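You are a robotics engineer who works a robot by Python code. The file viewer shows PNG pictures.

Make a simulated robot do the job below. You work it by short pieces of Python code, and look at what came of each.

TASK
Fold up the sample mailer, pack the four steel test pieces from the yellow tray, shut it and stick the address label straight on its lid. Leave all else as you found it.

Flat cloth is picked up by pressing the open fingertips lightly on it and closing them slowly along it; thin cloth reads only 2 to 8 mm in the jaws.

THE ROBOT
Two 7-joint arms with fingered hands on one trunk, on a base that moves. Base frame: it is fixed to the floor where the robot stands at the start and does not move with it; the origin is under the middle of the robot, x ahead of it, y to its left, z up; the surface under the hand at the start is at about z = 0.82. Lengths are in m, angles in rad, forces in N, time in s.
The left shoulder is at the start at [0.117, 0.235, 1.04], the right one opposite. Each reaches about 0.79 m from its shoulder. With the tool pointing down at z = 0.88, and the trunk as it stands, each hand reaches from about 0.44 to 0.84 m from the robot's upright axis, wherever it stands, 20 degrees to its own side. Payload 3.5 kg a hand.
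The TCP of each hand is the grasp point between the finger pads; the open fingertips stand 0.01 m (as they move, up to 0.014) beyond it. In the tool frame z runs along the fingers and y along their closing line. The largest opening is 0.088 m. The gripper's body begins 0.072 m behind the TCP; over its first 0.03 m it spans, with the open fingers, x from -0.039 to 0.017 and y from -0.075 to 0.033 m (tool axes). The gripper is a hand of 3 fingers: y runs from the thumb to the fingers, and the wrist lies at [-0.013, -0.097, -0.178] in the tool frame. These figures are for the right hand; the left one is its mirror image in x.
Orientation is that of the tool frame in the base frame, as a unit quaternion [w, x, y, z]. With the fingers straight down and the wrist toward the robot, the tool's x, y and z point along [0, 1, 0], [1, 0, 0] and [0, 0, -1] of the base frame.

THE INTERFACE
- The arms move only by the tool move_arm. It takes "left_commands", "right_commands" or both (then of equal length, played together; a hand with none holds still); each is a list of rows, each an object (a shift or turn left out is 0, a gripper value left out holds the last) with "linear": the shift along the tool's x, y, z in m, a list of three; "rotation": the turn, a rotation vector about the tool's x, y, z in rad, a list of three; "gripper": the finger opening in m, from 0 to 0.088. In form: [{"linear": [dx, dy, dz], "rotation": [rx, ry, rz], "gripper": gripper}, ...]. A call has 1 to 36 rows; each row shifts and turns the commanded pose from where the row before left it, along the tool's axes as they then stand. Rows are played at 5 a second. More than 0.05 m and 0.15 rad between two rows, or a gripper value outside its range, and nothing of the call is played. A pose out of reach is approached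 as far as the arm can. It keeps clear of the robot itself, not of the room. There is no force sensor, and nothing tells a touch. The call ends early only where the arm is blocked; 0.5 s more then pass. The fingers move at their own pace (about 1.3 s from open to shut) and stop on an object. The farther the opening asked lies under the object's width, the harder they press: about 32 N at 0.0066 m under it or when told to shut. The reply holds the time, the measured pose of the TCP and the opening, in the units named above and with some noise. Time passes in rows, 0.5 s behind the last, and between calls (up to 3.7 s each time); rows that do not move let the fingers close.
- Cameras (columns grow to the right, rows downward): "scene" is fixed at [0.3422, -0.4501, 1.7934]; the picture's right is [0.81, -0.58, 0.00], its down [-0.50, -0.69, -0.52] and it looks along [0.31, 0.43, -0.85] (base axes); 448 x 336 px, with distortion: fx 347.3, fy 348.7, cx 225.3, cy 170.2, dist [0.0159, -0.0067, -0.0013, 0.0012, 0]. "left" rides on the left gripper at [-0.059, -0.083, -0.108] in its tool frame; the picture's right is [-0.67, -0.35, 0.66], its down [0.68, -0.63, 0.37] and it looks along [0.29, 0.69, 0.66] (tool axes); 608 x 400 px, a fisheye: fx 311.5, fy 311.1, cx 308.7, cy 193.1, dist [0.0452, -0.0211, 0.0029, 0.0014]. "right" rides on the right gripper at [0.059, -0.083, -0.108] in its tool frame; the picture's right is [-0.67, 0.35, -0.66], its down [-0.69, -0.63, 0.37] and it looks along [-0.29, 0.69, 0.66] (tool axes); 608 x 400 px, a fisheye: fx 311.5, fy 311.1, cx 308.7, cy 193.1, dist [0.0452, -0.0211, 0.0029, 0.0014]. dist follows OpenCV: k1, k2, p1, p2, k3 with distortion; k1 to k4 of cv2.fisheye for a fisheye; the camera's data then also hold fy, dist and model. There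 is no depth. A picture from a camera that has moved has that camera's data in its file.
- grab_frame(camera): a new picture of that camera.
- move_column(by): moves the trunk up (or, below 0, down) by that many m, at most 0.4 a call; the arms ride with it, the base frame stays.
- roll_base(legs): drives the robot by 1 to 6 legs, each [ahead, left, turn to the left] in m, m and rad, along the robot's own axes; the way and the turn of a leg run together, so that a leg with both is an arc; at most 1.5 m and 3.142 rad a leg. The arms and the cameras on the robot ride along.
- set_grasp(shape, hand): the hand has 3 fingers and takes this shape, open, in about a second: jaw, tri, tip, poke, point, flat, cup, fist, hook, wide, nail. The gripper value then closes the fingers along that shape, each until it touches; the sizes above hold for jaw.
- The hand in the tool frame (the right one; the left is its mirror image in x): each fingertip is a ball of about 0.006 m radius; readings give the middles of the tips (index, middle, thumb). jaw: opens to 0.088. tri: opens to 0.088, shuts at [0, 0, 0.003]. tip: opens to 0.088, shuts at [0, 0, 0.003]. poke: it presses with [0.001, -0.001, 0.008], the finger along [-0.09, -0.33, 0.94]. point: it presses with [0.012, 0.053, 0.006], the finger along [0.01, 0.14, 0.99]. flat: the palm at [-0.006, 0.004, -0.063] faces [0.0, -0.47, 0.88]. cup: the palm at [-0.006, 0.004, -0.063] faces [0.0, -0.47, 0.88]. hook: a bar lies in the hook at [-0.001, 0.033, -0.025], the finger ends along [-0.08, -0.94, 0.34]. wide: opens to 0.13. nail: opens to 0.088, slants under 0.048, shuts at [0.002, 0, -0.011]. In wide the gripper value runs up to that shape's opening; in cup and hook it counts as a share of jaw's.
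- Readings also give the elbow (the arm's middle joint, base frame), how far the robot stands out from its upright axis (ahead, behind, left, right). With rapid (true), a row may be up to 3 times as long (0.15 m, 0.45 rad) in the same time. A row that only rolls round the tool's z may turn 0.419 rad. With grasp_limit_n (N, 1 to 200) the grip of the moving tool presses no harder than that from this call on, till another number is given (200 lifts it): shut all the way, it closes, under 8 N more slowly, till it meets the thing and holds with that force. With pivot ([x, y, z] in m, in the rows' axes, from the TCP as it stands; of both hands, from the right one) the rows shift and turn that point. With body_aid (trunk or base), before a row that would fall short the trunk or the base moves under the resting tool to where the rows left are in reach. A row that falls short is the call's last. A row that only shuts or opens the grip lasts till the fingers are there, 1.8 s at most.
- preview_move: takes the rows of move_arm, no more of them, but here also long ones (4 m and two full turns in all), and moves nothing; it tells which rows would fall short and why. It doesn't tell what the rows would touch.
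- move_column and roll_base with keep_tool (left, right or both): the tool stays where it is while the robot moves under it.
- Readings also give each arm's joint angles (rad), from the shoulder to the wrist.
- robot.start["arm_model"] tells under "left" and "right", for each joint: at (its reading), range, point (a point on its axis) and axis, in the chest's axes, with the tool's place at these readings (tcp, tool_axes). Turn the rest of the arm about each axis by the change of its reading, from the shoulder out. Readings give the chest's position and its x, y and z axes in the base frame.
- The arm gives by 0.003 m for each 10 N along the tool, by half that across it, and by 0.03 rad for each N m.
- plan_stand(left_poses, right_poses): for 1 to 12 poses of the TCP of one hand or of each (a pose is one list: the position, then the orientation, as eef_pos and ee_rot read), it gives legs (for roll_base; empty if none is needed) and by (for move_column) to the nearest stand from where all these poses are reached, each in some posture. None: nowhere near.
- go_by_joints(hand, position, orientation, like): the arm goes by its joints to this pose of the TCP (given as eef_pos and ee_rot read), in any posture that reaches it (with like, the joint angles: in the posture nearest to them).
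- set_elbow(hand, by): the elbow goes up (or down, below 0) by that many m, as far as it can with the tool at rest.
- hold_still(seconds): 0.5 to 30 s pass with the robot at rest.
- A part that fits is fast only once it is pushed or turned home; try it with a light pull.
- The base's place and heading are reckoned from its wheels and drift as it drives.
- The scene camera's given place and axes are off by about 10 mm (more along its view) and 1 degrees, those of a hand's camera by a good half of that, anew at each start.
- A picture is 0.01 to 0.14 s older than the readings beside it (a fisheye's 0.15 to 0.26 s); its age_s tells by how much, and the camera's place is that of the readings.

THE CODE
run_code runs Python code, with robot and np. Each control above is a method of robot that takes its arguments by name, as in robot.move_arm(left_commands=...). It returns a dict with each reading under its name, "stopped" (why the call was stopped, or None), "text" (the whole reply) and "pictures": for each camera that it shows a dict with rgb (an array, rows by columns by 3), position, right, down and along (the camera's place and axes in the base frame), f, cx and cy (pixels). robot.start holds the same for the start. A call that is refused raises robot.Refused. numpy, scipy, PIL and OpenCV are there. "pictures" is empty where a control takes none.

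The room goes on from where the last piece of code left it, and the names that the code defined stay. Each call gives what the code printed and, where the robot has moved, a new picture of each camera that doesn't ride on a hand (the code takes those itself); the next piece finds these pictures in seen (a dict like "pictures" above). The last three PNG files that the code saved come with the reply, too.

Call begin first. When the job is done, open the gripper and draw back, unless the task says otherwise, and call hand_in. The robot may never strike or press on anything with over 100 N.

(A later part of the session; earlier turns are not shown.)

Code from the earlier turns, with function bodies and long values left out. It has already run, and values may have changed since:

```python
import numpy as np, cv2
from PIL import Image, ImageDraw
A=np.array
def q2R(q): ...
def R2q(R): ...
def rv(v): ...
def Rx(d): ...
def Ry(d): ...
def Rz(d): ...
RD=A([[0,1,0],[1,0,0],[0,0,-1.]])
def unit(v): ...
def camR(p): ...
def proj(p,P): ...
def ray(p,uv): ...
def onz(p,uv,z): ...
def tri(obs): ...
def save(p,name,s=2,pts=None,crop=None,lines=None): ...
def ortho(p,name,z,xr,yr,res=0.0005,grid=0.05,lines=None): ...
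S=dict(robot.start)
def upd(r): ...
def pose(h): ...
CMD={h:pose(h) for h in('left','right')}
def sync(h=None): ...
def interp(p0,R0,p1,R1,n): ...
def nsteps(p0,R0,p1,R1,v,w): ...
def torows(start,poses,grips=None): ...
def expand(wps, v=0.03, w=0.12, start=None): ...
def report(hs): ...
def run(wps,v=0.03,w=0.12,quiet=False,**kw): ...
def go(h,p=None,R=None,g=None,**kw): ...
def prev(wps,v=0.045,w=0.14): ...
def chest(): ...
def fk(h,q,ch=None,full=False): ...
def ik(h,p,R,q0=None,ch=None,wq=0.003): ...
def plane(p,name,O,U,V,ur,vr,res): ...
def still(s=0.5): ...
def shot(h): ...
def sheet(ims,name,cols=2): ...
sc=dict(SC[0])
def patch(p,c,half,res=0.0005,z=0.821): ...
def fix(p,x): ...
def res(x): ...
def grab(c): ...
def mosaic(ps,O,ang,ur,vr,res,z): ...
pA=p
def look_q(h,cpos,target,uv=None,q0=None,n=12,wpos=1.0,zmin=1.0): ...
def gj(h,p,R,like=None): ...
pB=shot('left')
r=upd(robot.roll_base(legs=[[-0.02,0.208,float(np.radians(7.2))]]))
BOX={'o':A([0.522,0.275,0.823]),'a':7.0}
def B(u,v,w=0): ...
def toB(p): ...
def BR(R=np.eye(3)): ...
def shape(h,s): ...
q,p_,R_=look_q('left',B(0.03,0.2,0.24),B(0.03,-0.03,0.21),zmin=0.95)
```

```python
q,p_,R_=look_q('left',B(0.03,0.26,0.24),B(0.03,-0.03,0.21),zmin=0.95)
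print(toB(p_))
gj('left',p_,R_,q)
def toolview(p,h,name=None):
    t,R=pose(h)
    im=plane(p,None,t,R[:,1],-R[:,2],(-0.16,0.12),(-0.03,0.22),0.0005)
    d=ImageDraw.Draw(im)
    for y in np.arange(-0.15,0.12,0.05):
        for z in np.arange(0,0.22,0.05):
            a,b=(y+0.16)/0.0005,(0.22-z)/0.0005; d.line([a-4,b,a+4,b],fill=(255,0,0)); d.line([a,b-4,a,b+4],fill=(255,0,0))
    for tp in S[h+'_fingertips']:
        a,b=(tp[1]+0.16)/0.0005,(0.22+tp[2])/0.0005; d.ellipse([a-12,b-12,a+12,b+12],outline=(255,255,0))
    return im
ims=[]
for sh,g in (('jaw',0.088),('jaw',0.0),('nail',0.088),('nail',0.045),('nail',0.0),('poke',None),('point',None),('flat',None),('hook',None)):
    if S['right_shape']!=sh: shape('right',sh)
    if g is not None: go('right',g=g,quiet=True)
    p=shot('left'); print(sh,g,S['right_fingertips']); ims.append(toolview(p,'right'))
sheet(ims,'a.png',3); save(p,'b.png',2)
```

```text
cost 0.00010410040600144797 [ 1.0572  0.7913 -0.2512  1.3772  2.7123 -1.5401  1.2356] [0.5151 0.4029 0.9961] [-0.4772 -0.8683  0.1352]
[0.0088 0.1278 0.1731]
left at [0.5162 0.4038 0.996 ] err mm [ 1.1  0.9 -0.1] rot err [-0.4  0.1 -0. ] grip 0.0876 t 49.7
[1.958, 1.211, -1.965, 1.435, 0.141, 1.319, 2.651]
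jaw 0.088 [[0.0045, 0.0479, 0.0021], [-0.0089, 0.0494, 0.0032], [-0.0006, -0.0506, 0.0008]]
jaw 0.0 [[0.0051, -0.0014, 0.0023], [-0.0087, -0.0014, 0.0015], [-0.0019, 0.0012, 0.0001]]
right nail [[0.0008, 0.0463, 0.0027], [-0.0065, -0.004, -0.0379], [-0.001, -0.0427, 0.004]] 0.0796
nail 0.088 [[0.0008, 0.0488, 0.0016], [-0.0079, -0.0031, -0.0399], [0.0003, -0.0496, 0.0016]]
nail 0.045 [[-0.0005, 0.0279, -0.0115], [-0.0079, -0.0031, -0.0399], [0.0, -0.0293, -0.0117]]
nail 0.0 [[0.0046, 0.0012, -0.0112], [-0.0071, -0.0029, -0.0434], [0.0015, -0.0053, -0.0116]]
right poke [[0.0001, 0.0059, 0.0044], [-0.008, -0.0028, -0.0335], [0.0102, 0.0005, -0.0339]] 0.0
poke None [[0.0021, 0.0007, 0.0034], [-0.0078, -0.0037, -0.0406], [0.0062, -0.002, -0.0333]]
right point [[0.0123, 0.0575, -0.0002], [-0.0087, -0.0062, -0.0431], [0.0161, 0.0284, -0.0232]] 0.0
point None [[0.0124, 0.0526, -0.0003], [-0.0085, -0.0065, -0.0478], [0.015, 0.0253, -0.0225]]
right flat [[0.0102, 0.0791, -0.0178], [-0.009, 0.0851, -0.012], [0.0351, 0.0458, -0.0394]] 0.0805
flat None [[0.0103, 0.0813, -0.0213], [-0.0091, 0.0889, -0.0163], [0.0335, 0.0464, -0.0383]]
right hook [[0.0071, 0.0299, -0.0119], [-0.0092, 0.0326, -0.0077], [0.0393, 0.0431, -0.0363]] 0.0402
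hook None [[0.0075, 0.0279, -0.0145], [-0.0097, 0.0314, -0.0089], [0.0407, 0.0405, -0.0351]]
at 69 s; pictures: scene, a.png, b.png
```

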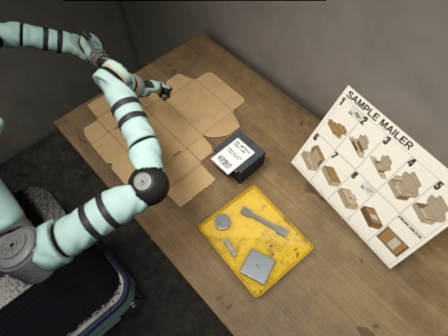

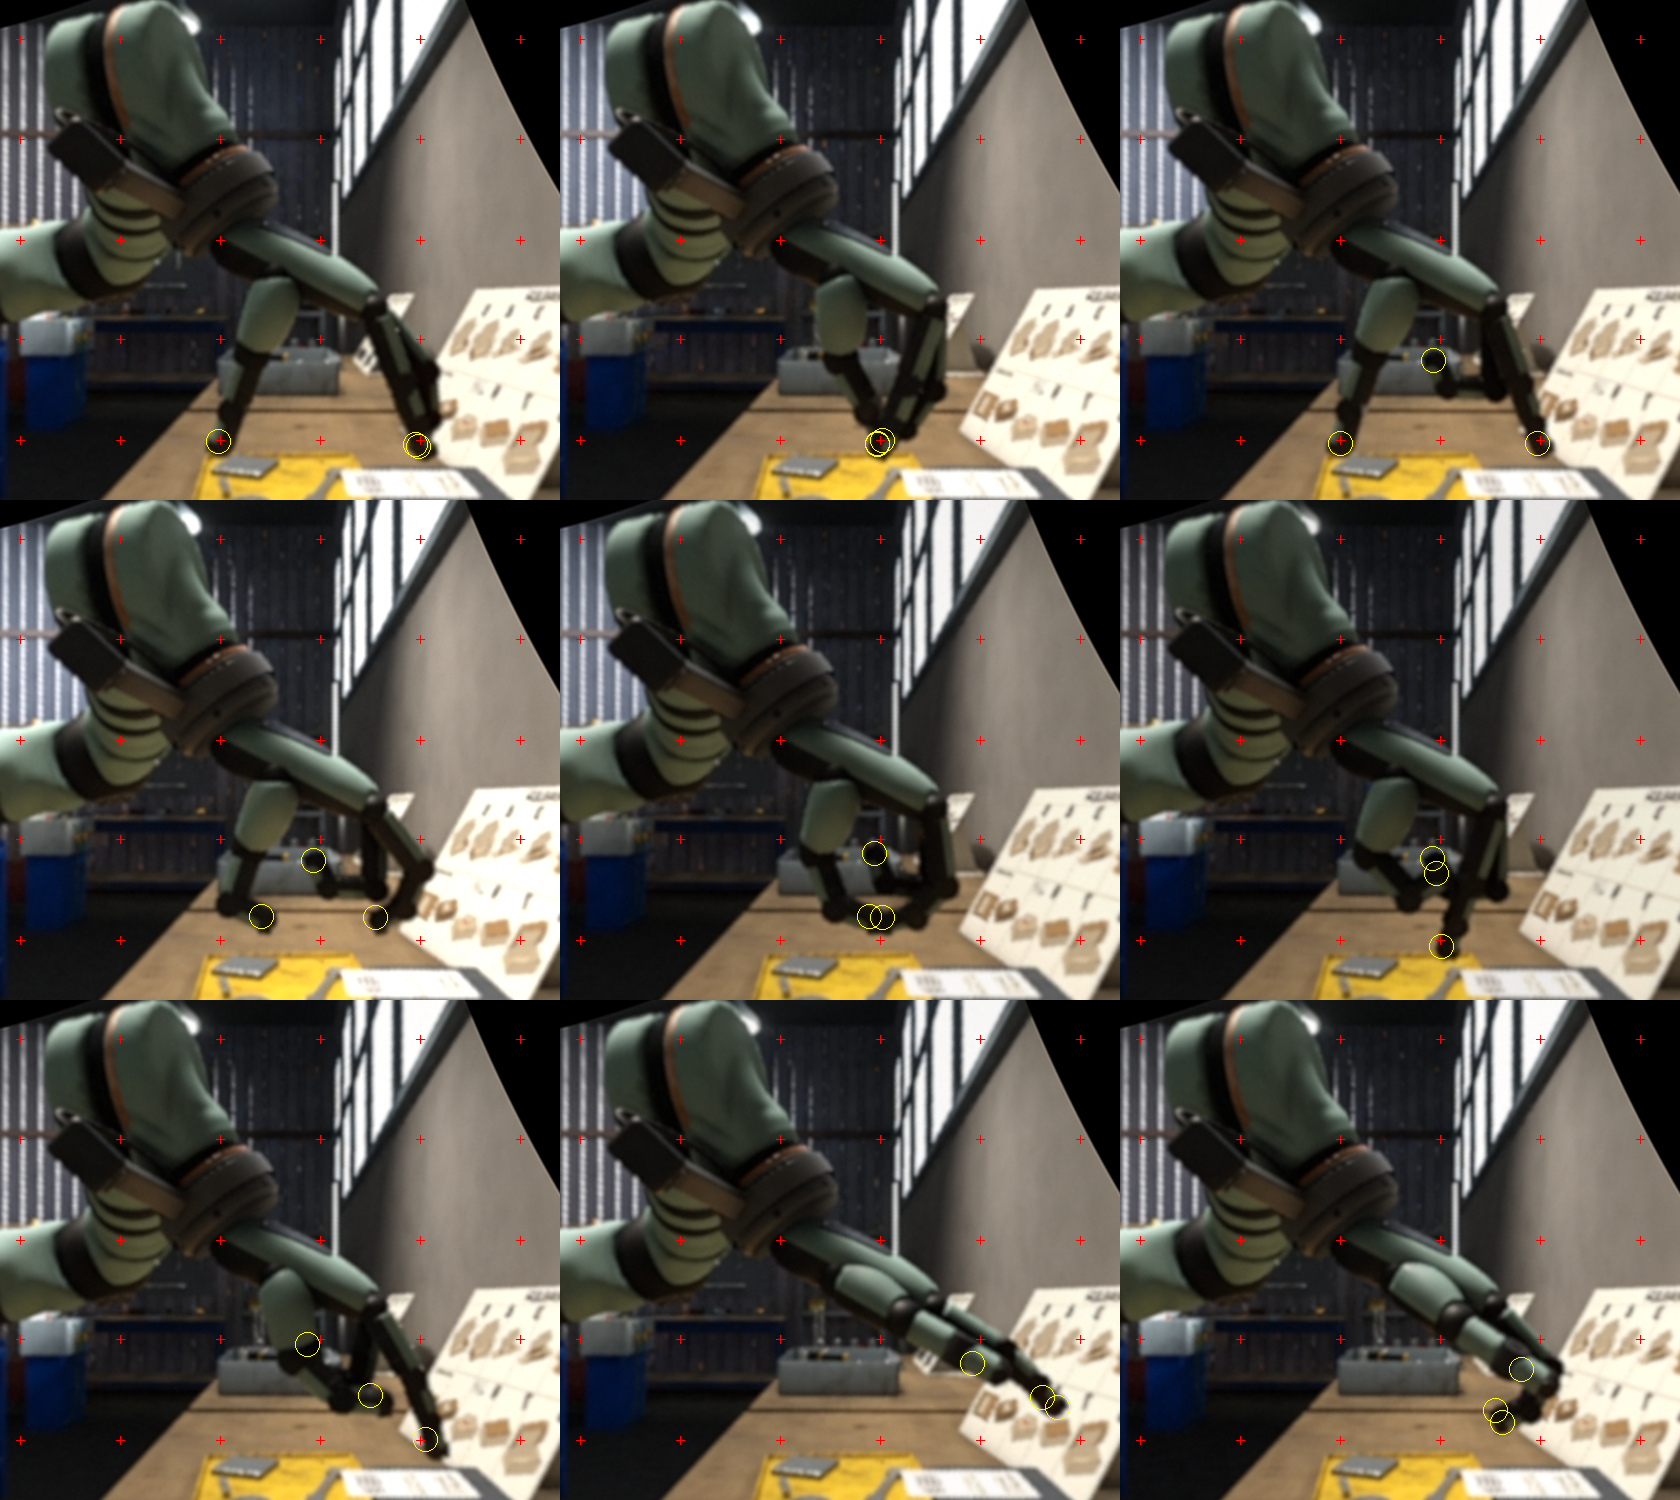

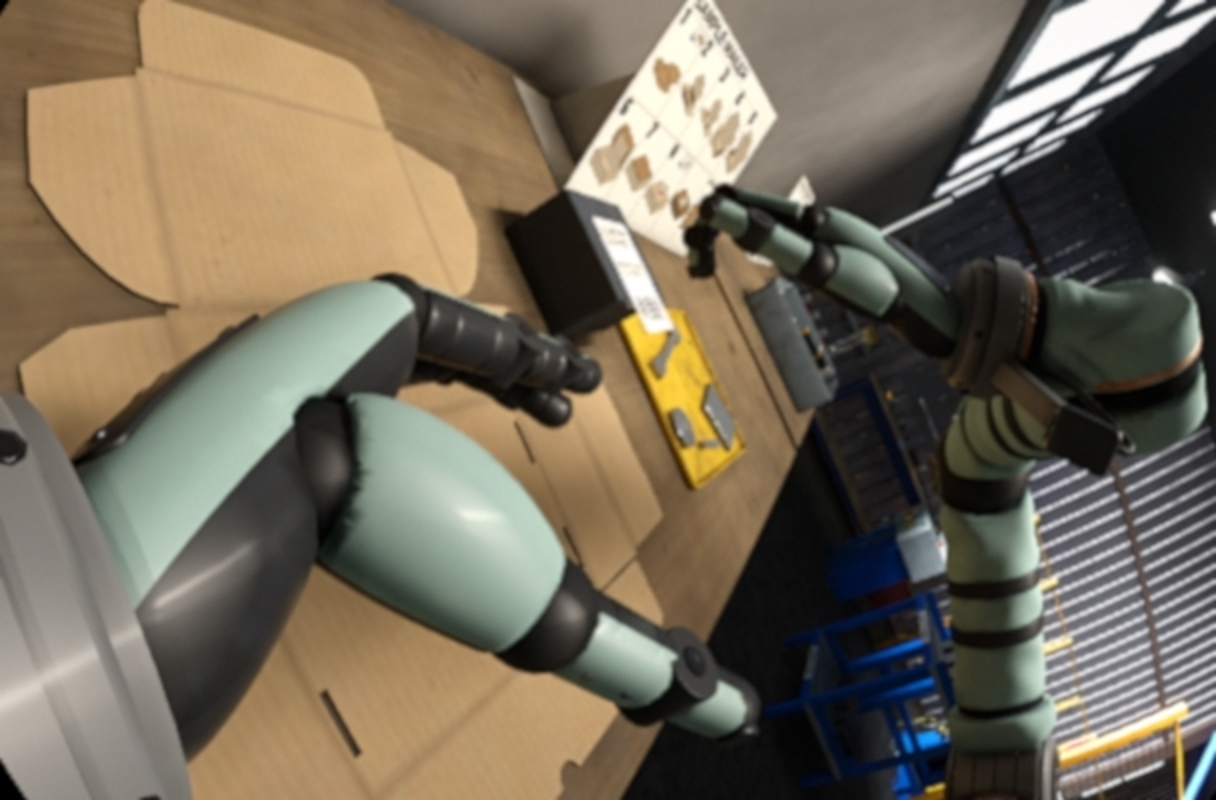

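```python
lib4=r'''
ANG=dict(F=0,K=0,L=0,T=0,eFL=0,eFR=0,eKL=0,eKR=0,SL=0,SR=0,pL=0,pR=0,iL=0,iR=0,wL=0,wR=0)
def hinge(M,pt,ax,deg):
    R=rv(unit(ax)*np.radians(deg)); H=np.eye(4); H[:3,:3]=R; H[:3,3]=A(pt,float)-R@A(pt,float); return M@H
def frames(a=None):
    a={**ANG,**(a or {})}; T={}; I=np.eye(4); T['base']=I; z=0.0015
    T['F']=hinge(I,[-.0775,0,z],[0,1,0],a['F']); T['K']=hinge(I,[.0775,0,z],[0,-1,0],a['K'])
    T['L']=hinge(T['K'],[.153,0,z],[0,-1,0],a['L']); T['T']=hinge(T['L'],[.304,0,z],[0,-1,0],a['T'])
    for n,s in(('L',1),('R',-1)):
        T['eF'+n]=hinge(T['F'],[0,s*.1145,z],[s,0,0],a['eF'+n]); T['eK'+n]=hinge(T['K'],[0,s*.1145,z],[s,0,0],a['eK'+n])
        T['S'+n]=hinge(I,[0,s*.119,z],[s,0,0],a['S'+n]); T['p'+n]=hinge(T['S'+n],[0,s*.194,z],[s,0,0],a['p'+n]); T['i'+n]=hinge(T['p'+n],[0,s*.201,z],[s,0,0],a['i'+n])
        T['w'+n]=hinge(T['L'],[0,s*.106,z],[s,0,0],a['w'+n])
    return T
POLY={'base':[(-.0775,-.119),(-.0775,.119),(.0775,.119),(.0775,-.119)],
'F':[(-.0775,-.1145),(-.151,-.1145),(-.151,-.01),(-.141,0),(-.151,.01),(-.151,.1145),(-.0775,.1145)],
'K':[(.0775,-.1145),(.153,-.1145),(.153,.1145),(.0775,.1145)],
'L':[(.153,-.106),(.304,-.106),(.304,.106),(.153,.106)],
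'T':[(.304,-.103),(.355,-.103),(.368,-.096),(.373,-.083),(.373,.083),(.368,.096),(.355,.103),(.304,.103)]}
for n,s in(('L',1),('R',-1)):
    POLY['eF'+n]=[(-.081,s*.1145),(-.081,s*.189),(-.134,s*.189),(-.146,s*.165),(-.150,s*.1145)]
    POLY['eK'+n]=[(.081,s*.1145),(.081,s*.189),(.135,s*.189),(.147,s*.165),(.151,s*.1145)]
    POLY['S'+n]=[(-.0785,s*.119),(-.0785,s*.194),(.0785,s*.194),(.0785,s*.119)]
    POLY['p'+n]=[(-.075,s*.194),(-.075,s*.201),(.075,s*.201),(.075,s*.194)]
    POLY['i'+n]=[(-.075,s*.201),(-.071,s*.274),(.071,s*.274),(.075,s*.201)]
    POLY['w'+n]=[(.155,s*.106),(.158,s*.122),(.172,s*.143),(.218,s*.174),(.274,s*.174),(.296,s*.106)]
def PP(name,u,v,w=0.0015,a=None): return (frames(a)[name]@A([u,v,w,1.]))[:3]
def wire(a=None,only=None):
    T=frames(a); L=[]
    for k,P in POLY.items():
        if only and k not in only: continue
        L.append([B(*(T[k]@A([u,v,0.003 if k=='base' else 0.0015,1.]))[:3]) for u,v in P+P[:1]])
    for s in(1,-1):
        for t in(1,-1): L.append([B(t*.026,s*.112,.003),B(t*.057,s*.112,.003)])
    return L
def upright(p,target,fov=70,size=700,lines=None,pts=None,up=(0,0,1)):
    f=unit(A(target)-p['position']); r=np.cross(f,up)
    if np.linalg.norm(r)<0.3: r=np.cross(f,Rz(BOX['a'])@A([1,0,0]))
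    r=unit(r); d=np.cross(f,r); F=size/2/np.tan(np.radians(fov/2)); H=int(size*0.8)
    X,Y=np.meshgrid((np.arange(size)-size/2)/F,(np.arange(H)-H/2)/F)
    uv=proj(p,p['position']+f+X[...,None]*r+Y[...,None]*d).astype(np.float32)
    q=dict(rgb=cv2.remap(p['rgb'],uv[...,0],uv[...,1],cv2.INTER_CUBIC),position=p['position'],right=r,down=d,along=f,f=F,fy=F,cx=size/2,cy=H/2,dist=np.zeros(5),model='radial')
    return q
'''
open('lib4.py','w').write(lib4); exec(lib4)
shape('right','jaw')
go('right',B(-0.02,-0.15,0.17),BR(Rz(55)),g=0.088)
gj('left',B(-0.02,0.15,0.17),BR(Rz(-55)),[1.5,0.9,-0.8,1.6,2.0,-1.7,0.6])
pl=shot('left'); pr=shot('right')
sheet([mosaic([p],BOX['o'],BOX['a'],(-0.2,0.2),(-0.22,0.22),0.0005,0.826) for p in(pl,pr)],'a.png')
sheet([save(p,None,1.4,lines=wire()) for p in(pl,pr)],'b.png')
```

```text
right jaw [[0.0048, 0.0496, 0.0017], [-0.0079, 0.0491, 0.0029], [0.0063, -0.0439, 0.0034]] 0.0801
right at [0.5207 0.1243 0.9944] err mm [0.3 0.6 1.4] rot err [ 0.1 -0.3  0.1] grip 0.0817 t 72.4
left at [0.4837 0.4192 0.9946] err mm [-0.2 -2.2  1.6] rot err [-0.3 -0.1  0.1] grip 0.0876 t 75.7
[1.48, 1.169, -0.634, 1.871, 2.131, -1.63, 0.569]
at 78 s; pictures: scene, a.png, b.png
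```

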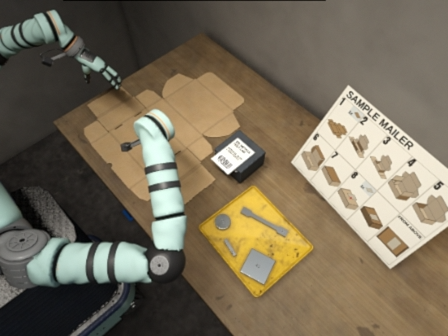

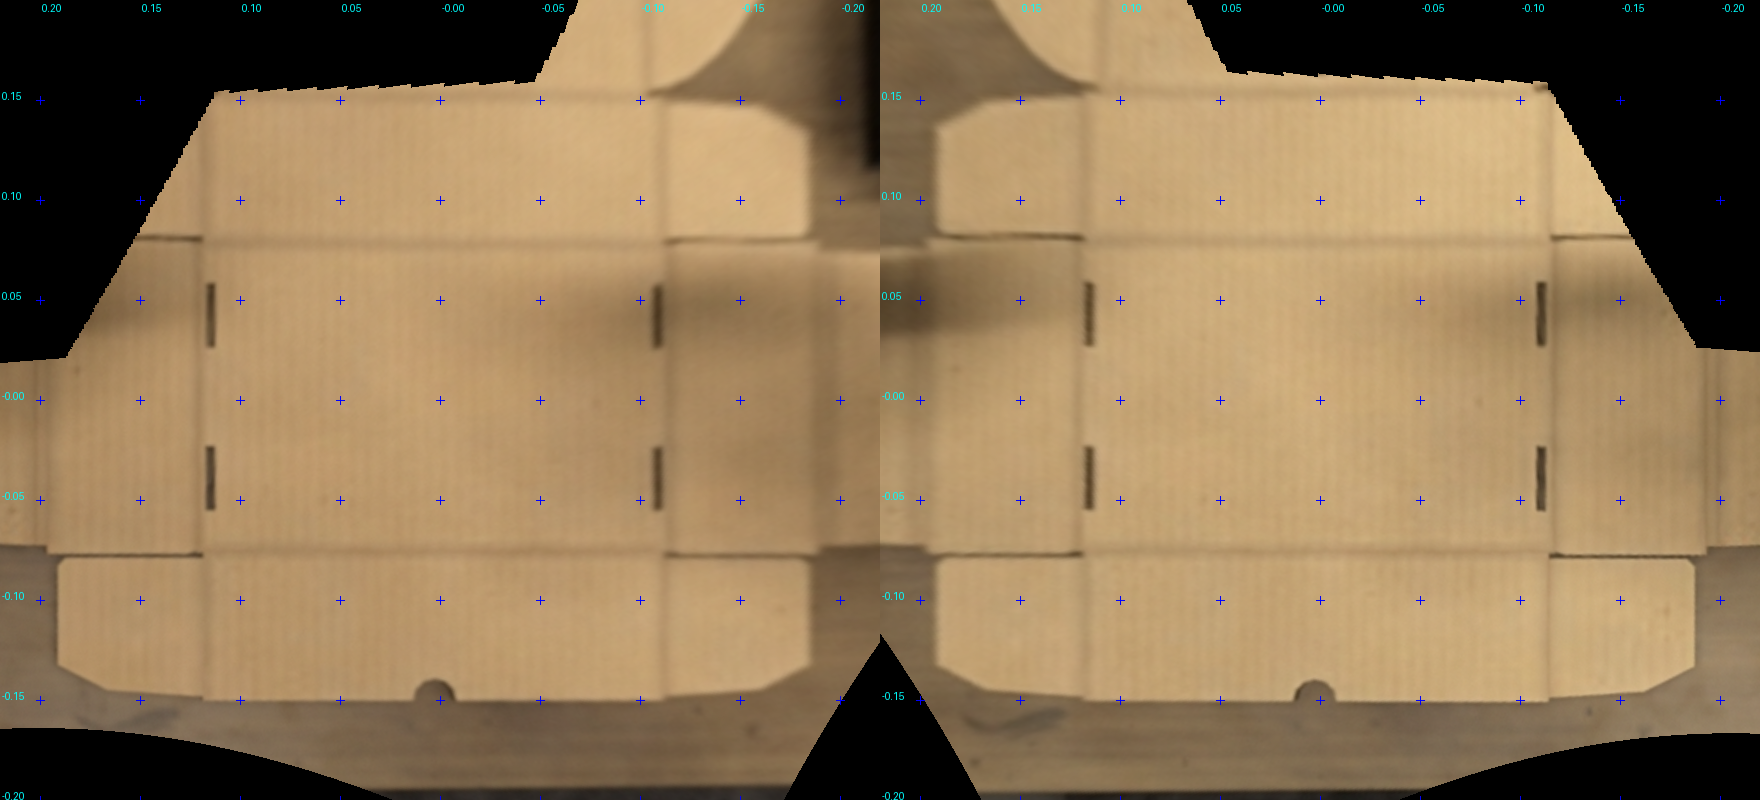

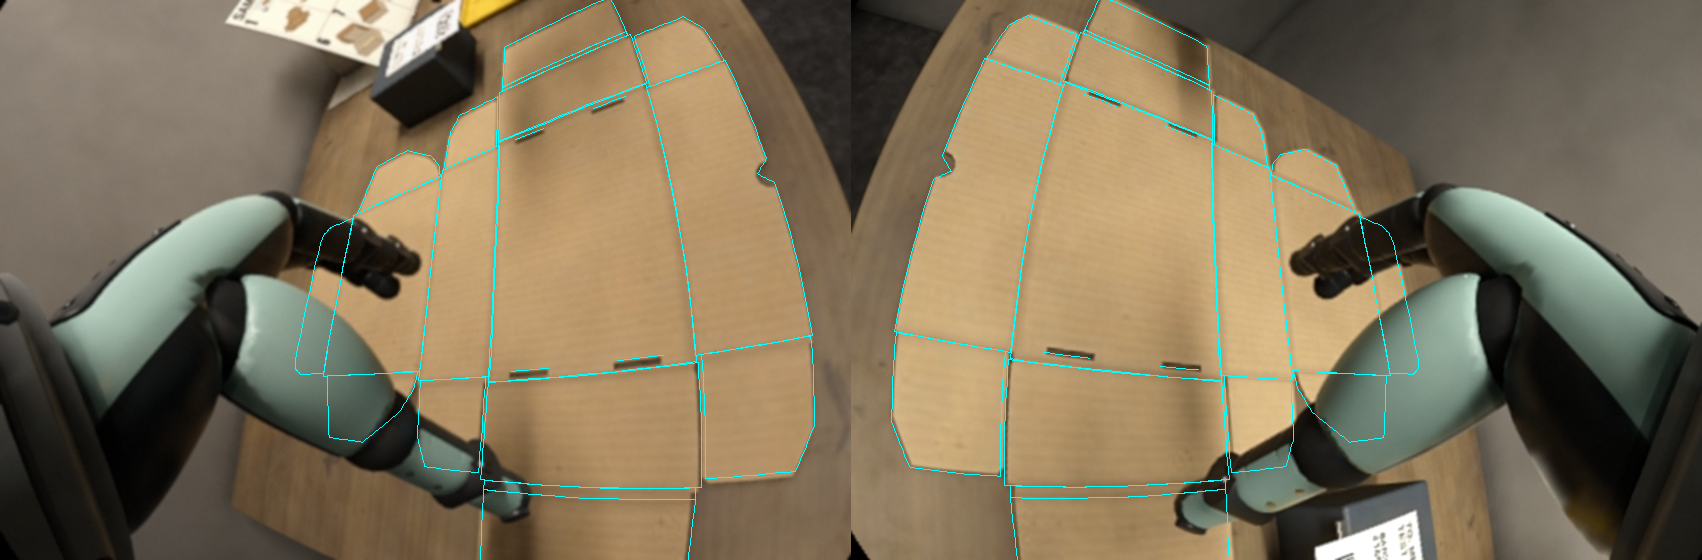

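```python
BOX['o']=B(0.001,0.003,0)
def tips(h):
    p,R=pose(h); return A([toB(p+R@A(t)) for t in S[h+'_fingertips']])
def info(h): print(h,'tcp',np.round(toB(pose(h)[0])*1000,1),'cmd',np.round(toB(CMD[h][0])*1000,1),'tips',np.round(tips(h)*1000,1).tolist(),'g',S[h+'_gripper_width'])
RL=BR(Rz(-75))
go('left',B(0.025,0.05,0.03),RL)
for w in (0.02,0.015,0.012,0.010,0.008,0.006,0.004):
    go('left',B(0.025,0.05,w),quiet=True,v=0.005); info('left')
```

```text
left at [0.5426 0.3313 0.8535] err mm [1.3 0.5 0.5] rot err [-0.1  0.3  0.1] grip 0.0876 t 82.2
left tcp [26.  50.9 19.8] cmd [25. 50. 20.] tips [[33.5, 1.6, 17.8], [48.0, 4.9, 16.9], [12.7, 100.0, 19.2]] g 0.0876
left tcp [26.9 49.8 15.2] cmd [25. 50. 15.] tips [[34.5, 0.4, 13.3], [49.0, 3.8, 12.4], [13.7, 98.8, 14.5]] g 0.0876
left tcp [25.7 49.8 11.5] cmd [25. 50. 12.] tips [[33.3, 0.5, 9.6], [47.8, 3.8, 8.7], [12.5, 98.9, 10.8]] g 0.0876
left tcp [25.7 49.6 11.3] cmd [25. 50. 10.] tips [[33.3, 0.3, 9.4], [47.8, 3.6, 8.5], [12.4, 98.7, 10.6]] g 0.0876
left tcp [24.7 49.6  9.7] cmd [25. 50.  8.] tips [[32.3, 0.2, 8.0], [47.7, 3.1, 6.6], [11.3, 98.6, 8.7]] g 0.0876
left tcp [24.6 49.2  9.5] cmd [25. 50.  6.] tips [[32.3, -0.2, 7.9], [47.5, 3.7, 6.9], [11.3, 98.2, 8.4]] g 0.0877
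left tcp [25.2 49.5  9.3] cmd [25. 50.  4.] tips [[32.9, 0.2, 8.0], [47.0, 4.1, 7.2], [11.8, 98.5, 7.9]] g 0.0876
at 88 s; pictures: scene
```

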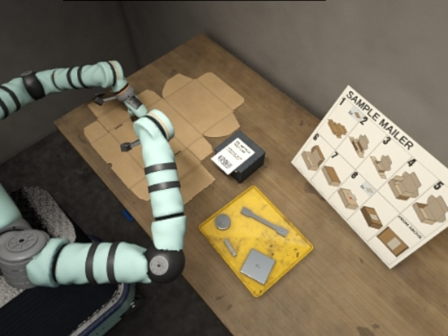

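```python
BOX['o'][2]=0.8225
def at(h,i,P,R,tip=None):
    t=A(S[h+'_fingertips'][i] if tip is None else tip); return (B(*P)-R@t,R)
go('right',B(-0.10,-0.14,0.12),BR(Rz(35)))
shape('right','nail'); go('right',g=0.045); still(0.5); info('right'); print(S['right_fingertips'])
for yaw in (0,20,40):
    R=BR(Rz(yaw)@Ry(-10))
    prev([{'right':at('right',2,(-0.17,-0.08,0.05),R)},{'right':at('right',2,(-0.17,-0.08,0.006),R)}])
```

```text
right at [0.4419 0.1278 0.9434] err mm [1.5 0.8 0.9] rot err [ 0.1 -0.2  0.2] grip 0.0817 t 91.7
right nail [[0.0007, 0.0489, 0.0024], [-0.0082, -0.0025, -0.0375], [0.0004, -0.0497, 0.001]] 0.0772
right at [0.4418 0.1277 0.9434] err mm [1.4 0.7 0.9] rot err [ 0.1 -0.2  0.2] grip 0.0459 t 94.2
right tcp [ -98.6 -139.4  120.9] cmd [-100. -140.  120.] tips [[-75.5, -123.6, 131.0], [-96.9, -147.1, 160.1], [-123.0, -156.8, 131.7]] g 0.0449
[[-0.0004, 0.028, -0.01], [-0.0073, -0.003, -0.0392], [-0.0001, -0.03, -0.0109]]
6 rows: right hand would fall short: row 3, 4, 5 (row 3: joint 4 at its end (1 is at the shoulder); short by 0.007 m and 0.035 rad; another posture of the arm reaches the last pose; with body_aid the robot looks for a place from which the rows are in reach)
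right fingertips at the last pose, as now bent (base frame): [[0.421, 0.185, 0.839], [0.386, 0.174, 0.862], [0.365, 0.178, 0.83]]
4 rows: right hand would fall short: row 2, 3 (row 2: joint 4 at its end (1 is at the shoulder); short by 0.006 m and 0.017 rad; another posture of the arm reaches the last pose; with body_aid the robot looks for a place from which the rows are in reach)
right fingertips at the last pose, as now bent (base frame): [[0.415, 0.204, 0.839], [0.387, 0.182, 0.862], [0.365, 0.179, 0.83]]
4 rows: every row is in reach
right fingertips at the last pose, as now bent (base frame): [[0.403, 0.22, 0.839], [0.384, 0.189, 0.862], [0.365, 0.179, 0.83]]
at 95 s; pictures: scene
```

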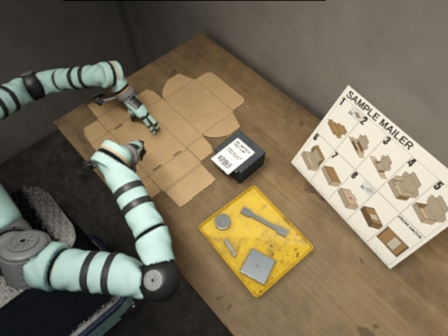

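```python
R=BR(Rz(40)@Ry(-10))
TH=A(S['right_fingertips'][2])
run([{'right':at('right',2,(-0.17,-0.08,0.04),R)},{'right':at('right',2,(-0.17,-0.08,0.016),R)}],v=0.02)
for w in (0.011,0.008,0.006,0.004):
    run([{'right':at('right',2,(-0.17,-0.08,w),R,TH)}],quiet=True); info('right')
def two(name='a.png',s=1.4,a=None,w=False):
    still(0.5); global pl,pr
    pl=grab('left'); pr=grab('right')
    sheet([save(p,None,s,lines=wire(a) if w else None) for p in(pl,pr)],name)
two()
save(upright(pr,B(-0.16,-0.08,0.005),30),'b.png',1)
```

```text
right at [0.3856 0.2022 0.8341] err mm [0.6 1.2 1.1] rot err [ 0.2 -0.1  0. ] grip 0.0449 t 97.7
right tcp [-145.4  -61.2    6.6] cmd [-146.   -59.7    5.5] tips [[-125.4, -44.9, 21.4], [-148.3, -73.1, 44.7], [-169.4, -81.5, 12.0]] g 0.0449
right tcp [-143.9  -60.2    4. ] cmd [-146.   -59.7    2.5] tips [[-123.9, -43.9, 18.8], [-146.8, -72.2, 42.0], [-168.0, -80.5, 9.4]] g 0.0449
right tcp [-144.8  -60.3    1.3] cmd [-146.   -59.7    0.5] tips [[-124.7, -44.0, 16.1], [-147.6, -72.3, 39.3], [-168.8, -80.6, 6.7]] g 0.0449
right tcp [-145.7  -59.2    0.8] cmd [-146.   -59.7   -1.5] tips [[-125.7, -42.9, 15.6], [-148.6, -71.1, 38.9], [-169.8, -79.5, 6.2]] g 0.0449
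at 100 s; pictures: scene, a.png, b.png
```

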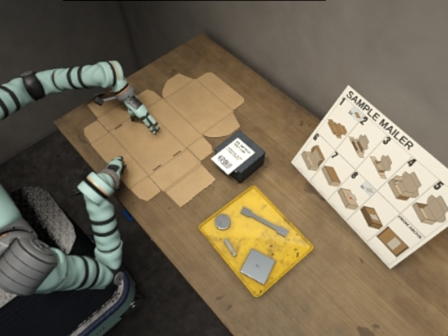

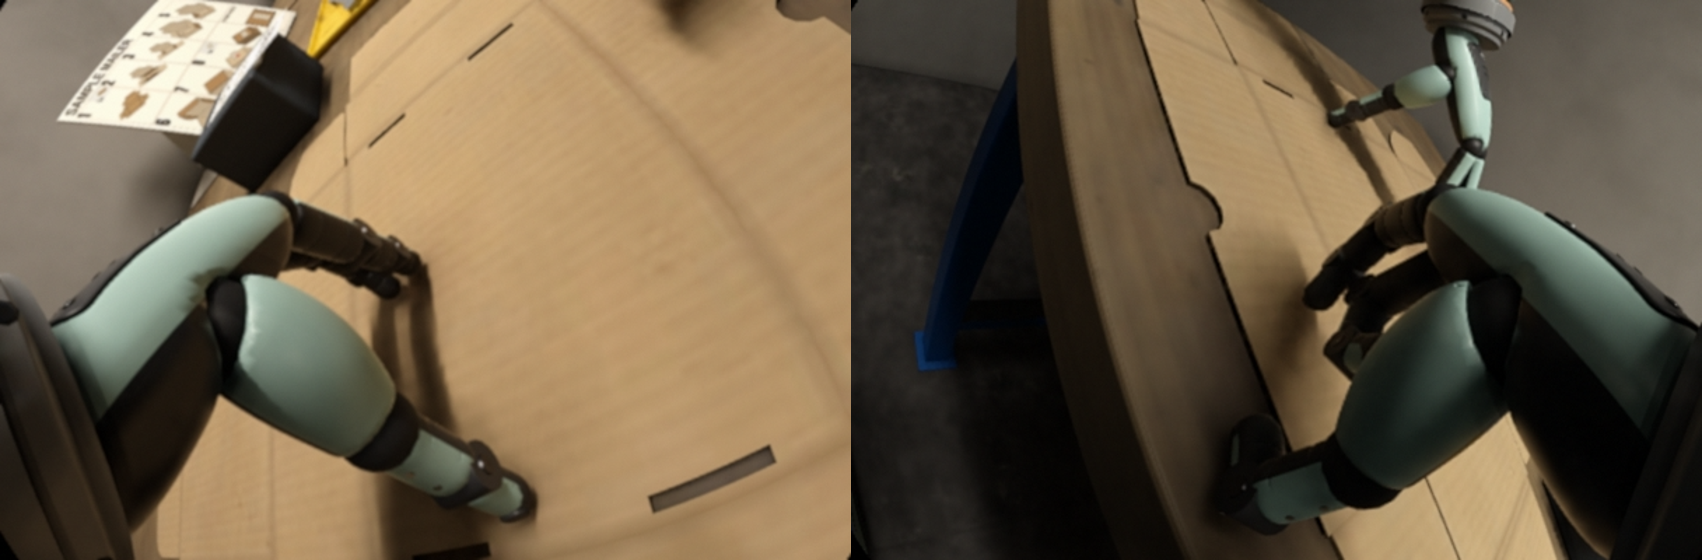

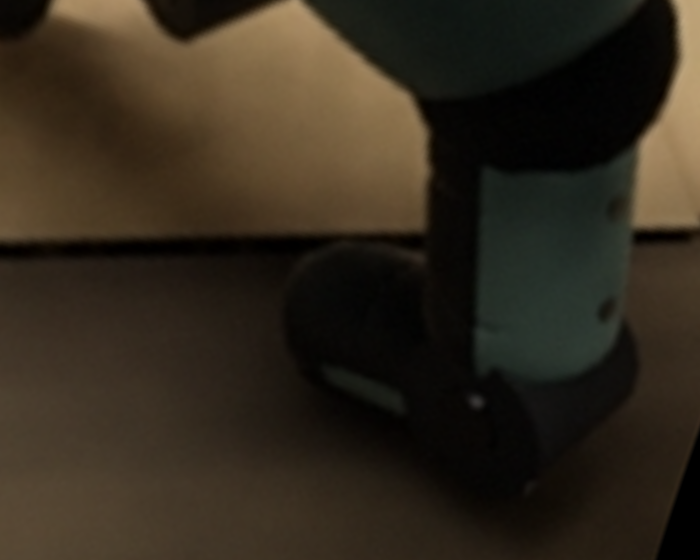

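```python
ims=[]
for u in (-0.160,-0.154,-0.148,-0.140):
    run([{'right':at('right',2,(u,-0.08+(u+0.17)*0.6,0.005),R,TH)}],v=0.003,quiet=True); info('right')
    pr=shot('right'); ims.append(save(upright(pr,B(-0.15,-0.05,0.005),50),None,1))
info('left')
sheet(ims,'a.png')
```

```text
right tcp [-134.3  -53.6    1.3] cmd [-136.   -53.7   -0.5] tips [[-114.2, -37.4, 16.1], [-137.1, -65.6, 39.3], [-158.3, -73.9, 6.7]] g 0.0449
right tcp [-129.9  -50.4    0.9] cmd [-130.   -50.1   -0.5] tips [[-109.8, -34.2, 15.6], [-132.7, -62.4, 39.0], [-155.5, -68.5, 6.6]] g 0.0455
right tcp [-123.4  -47.2    1. ] cmd [-124.   -46.5   -0.5] tips [[-103.3, -31.0, 15.8], [-126.2, -59.2, 39.0], [-146.3, -67.2, 6.8]] g 0.0444
right tcp [-115.9  -42.2    1.6] cmd [-116.   -41.7   -0.5] tips [[-95.8, -26.0, 16.3], [-118.7, -54.1, 39.7], [-138.9, -62.1, 7.5]] g 0.0447
left tcp [26.3 49.3  8.7] cmd [25.  50.   4.5] tips [[33.9, -0.1, 7.6], [48.6, 3.0, 7.1], [12.9, 98.3, 7.1]] g 0.0879
at 107 s; pictures: scene, a.png
```

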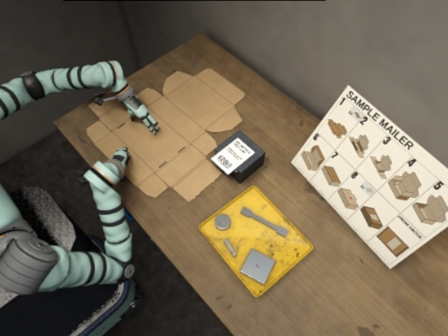

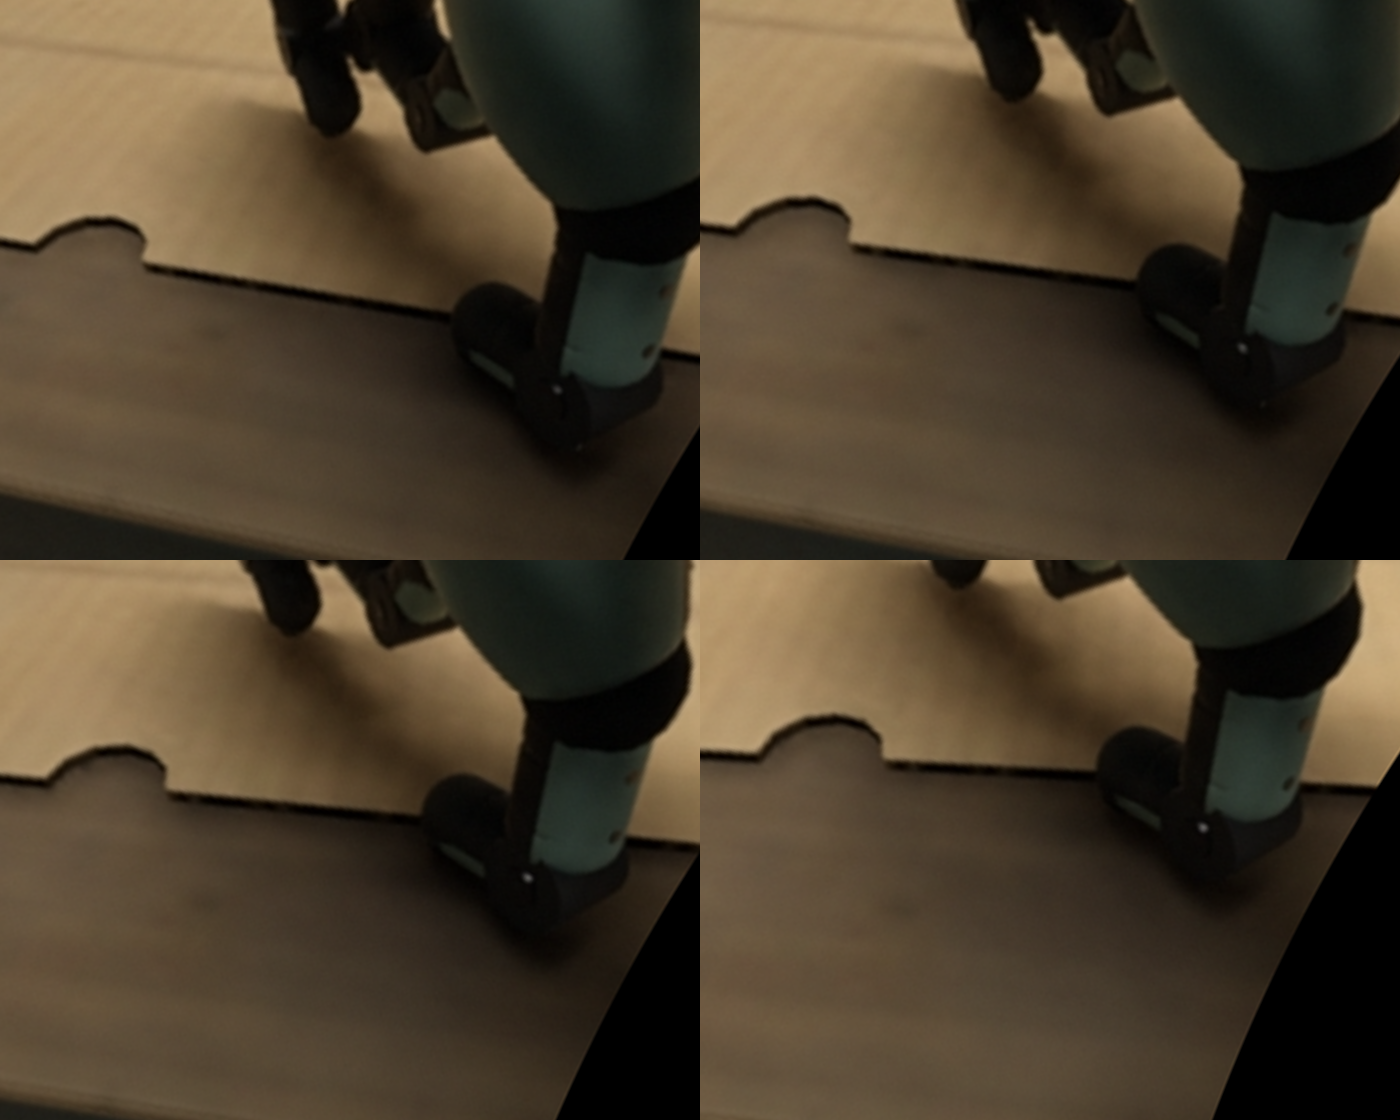

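```python
ims=[]
for u,w in ((-0.139,0.011),(-0.137,0.018)):
    run([{'right':at('right',2,(u,-0.062,w),R,TH)}],v=0.003,quiet=True); info('right')
    pr=shot('right'); ims.append(save(upright(pr,B(-0.15,-0.05,0.005),50),None,1))
info('left')
sheet(ims,'a.png'); two('b.png',w=True)
save(grab('scene'),'c.png',4,crop=(60,50,290,230))
```

```text
right tcp [-113.3  -41.8    5.3] cmd [-115.   -41.7    5.5] tips [[-93.2, -25.5, 20.1], [-116.1, -53.7, 43.4], [-136.2, -61.8, 11.2]] g 0.0435
right tcp [-111.   -42.5   13.6] cmd [-113.   -41.7   12.5] tips [[-91.0, -26.2, 28.4], [-113.9, -54.4, 51.7], [-134.9, -61.5, 19.2]] g 0.0445
left tcp [26.7 48.9  8.5] cmd [25.  50.   4.5] tips [[34.3, -0.5, 7.4], [48.9, 3.0, 7.2], [13.5, 97.9, 6.9]] g 0.0879
at 110 s; pictures: scene, a.png, b.png, c.png
```

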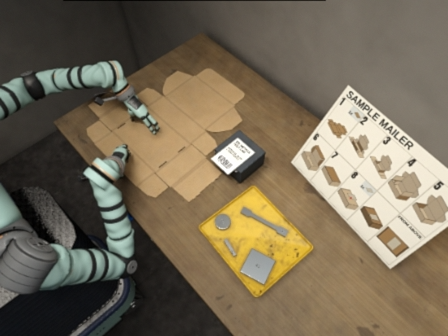

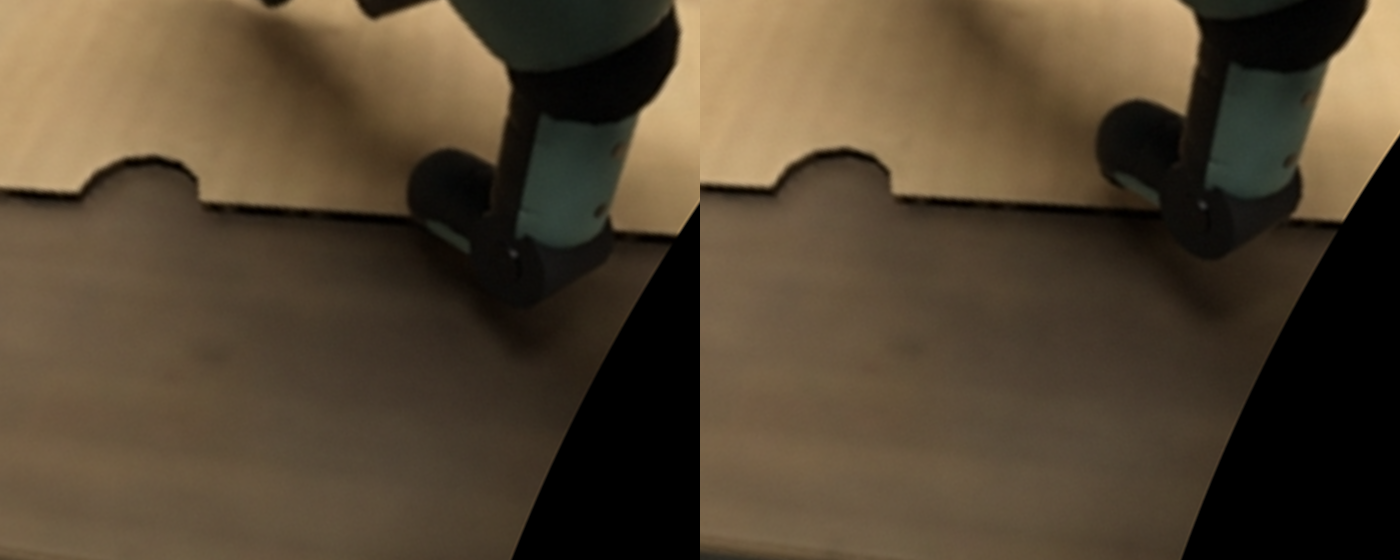

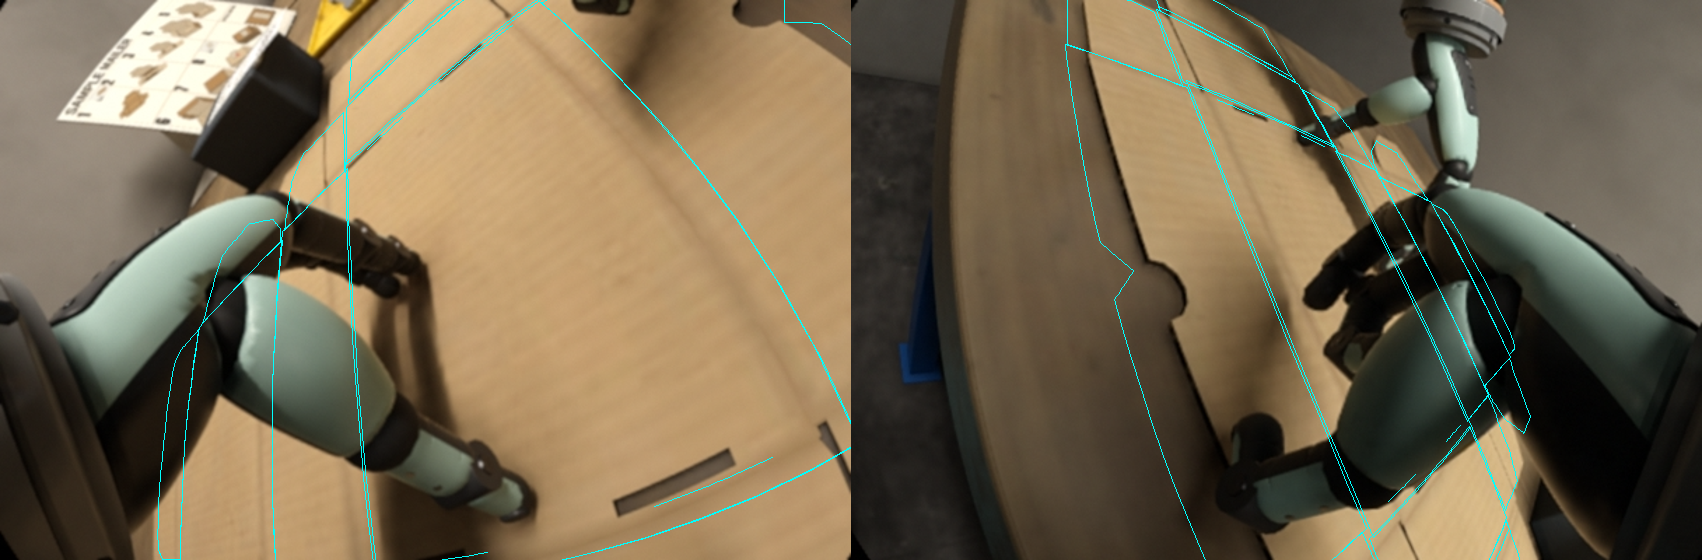

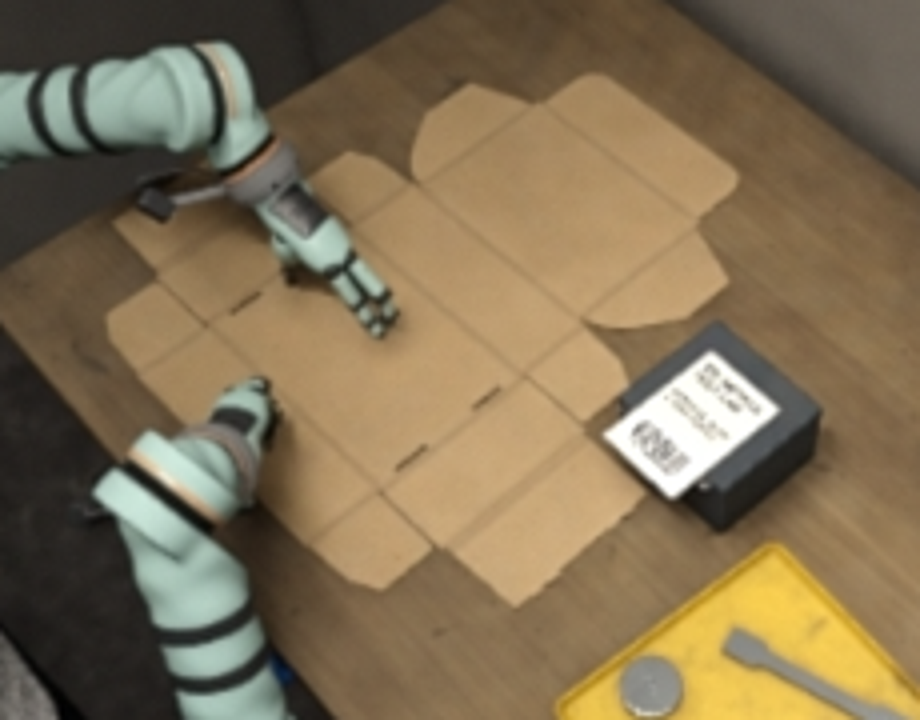

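```python
run([{'right':(CMD['right'][0]+[0,0,0.06],None),'left':(CMD['left'][0]+[0,0,0.06],None)}])
run([{'right':(B(0.0,-0.08,0.16),BR(Rz(20))),'left':(B(0.0,0.16,0.14),BR(Rz(-55)))}])
q,p_,R_=look_q('right',B(0.0,-0.06,0.2),B(0.0,0.05,0.2),zmin=0.9)
```

```text
STOPPED: stopped in row 2 (right hand): the arm was blocked; the commanded pose is now the measured one
NOTE ['stopped in row 2 (right hand): the arm was blocked; the commanded pose is now the measured one']
left at [0.54   0.3312 0.8773] err mm [-1.3  0.4 -9.7] rot err [0.1 0.2 0.1] grip 0.0881 t 111.6
right at [0.4137 0.2243 0.883 ] err mm [ -1.9   1.4 -12. ] rot err [ 0.4  0.8 -0. ] grip 0.0445 t 111.6
STOPPED: stopped in row 2 (right hand): the arm was blocked; the commanded pose is now the measured one
NOTE ['stopped in row 2 (right hand): the arm was blocked; the commanded pose is now the measured one']
left at [0.5411 0.3328 0.8779] err mm [  38.  -104.1  -84.6] rot err [ -0.1   0.2 -19.6] grip 0.0877 t 113.2
right at [0.4148 0.2247 0.8817] err mm [-117.6   26.  -100.8] rot err [ 6.6 -7.1 19.7] grip 0.0445 t 113.2
cost 9.604559627524459e-05 [ 0.9863 -0.1942  0.2277  1.5327  1.8625 -1.8454  1.6315] [0.4841 0.3499 0.9713] [-0.6361  0.7141  0.2923]
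at 113 s; pictures: scene
```

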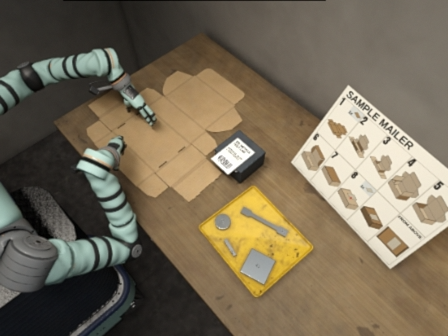

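```python
print(LAST['text'])
save(grab('scene'),'a.png',4,crop=(0,80,260,336))
print(fk('right',S['right_joint angles'],full=True))
```

```text
t: 113.2
left_eef_pos: [0.5411, 0.3328, 0.8779]
left_ee_rot: [0.0, 0.981, 0.194, -0.002]
left_gripper_width: 0.0877
left_shape: jaw
left_fingertips: [[-0.0056, 0.0496, 0.0019], [0.0094, 0.0501, 0.0021], [0.0, -0.0508, 0.0008]]
left_joint angles: [1.41, 0.764, -0.737, 1.55, 1.967, -1.55, 0.106]
left_elbow: [0.3039, 0.6094, 0.9703]
right_eef_pos: [0.4148, 0.2247, 0.8817]
right_ee_rot: [0.023, 0.367, 0.926, 0.081]
right_gripper_width: 0.0445
right_shape: nail
right_fingertips: [[-0.0004, 0.028, -0.01], [-0.0073, -0.003, -0.0392], [0.0005, -0.0289, -0.0108]]
right_joint angles: [0.85, 0.178, -0.272, 2.393, 1.497, -2.552, 1.265]
right_elbow: [0.284, -0.0006, 0.7862]
left joints allow a turn about the tool's z of: [1.222, -2.793]
right joints allow a turn about the tool's z of: [0.349, -2.443]
trunk travel left (down, up): [-0.125, 0.33]
robot x, y, heading: [-0.0295, 0.2087, 0.125]
stands out: [0.625, 0.244, 0.431, 0.317]
chest position: [0.0279, 0.215, 1.0386]
chest axes: [[0.9508, 0.1194, -0.286], [-0.1247, 0.9922, -0.0004], [0.2837, 0.0361, 0.9582]]
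stopped in row 2 (right hand): the arm was blocked; the commanded pose is now the measured one
(array([0.4138, 0.2232, 0.8844]), array([[-0.7286,  0.6766,  0.1068],
       [ 0.6848,  0.7164,  0.1336],
       [ 0.014 ,  0.1705, -0.9852]]), [array([0.0836, 0.0469, 1.0287]), array([ 0.1078, -0.016 ,  1.0306]), array([ 0.156 , -0.0169,  0.9542]), array([ 0.2888, -0.0027,  0.7886]), array([0.3219, 0.045 , 0.865 ]), array([0.3384, 0.1214, 1.0429]), array([0.3656, 0.1509, 1.0053])])
at 113 s; pictures: a.png
```

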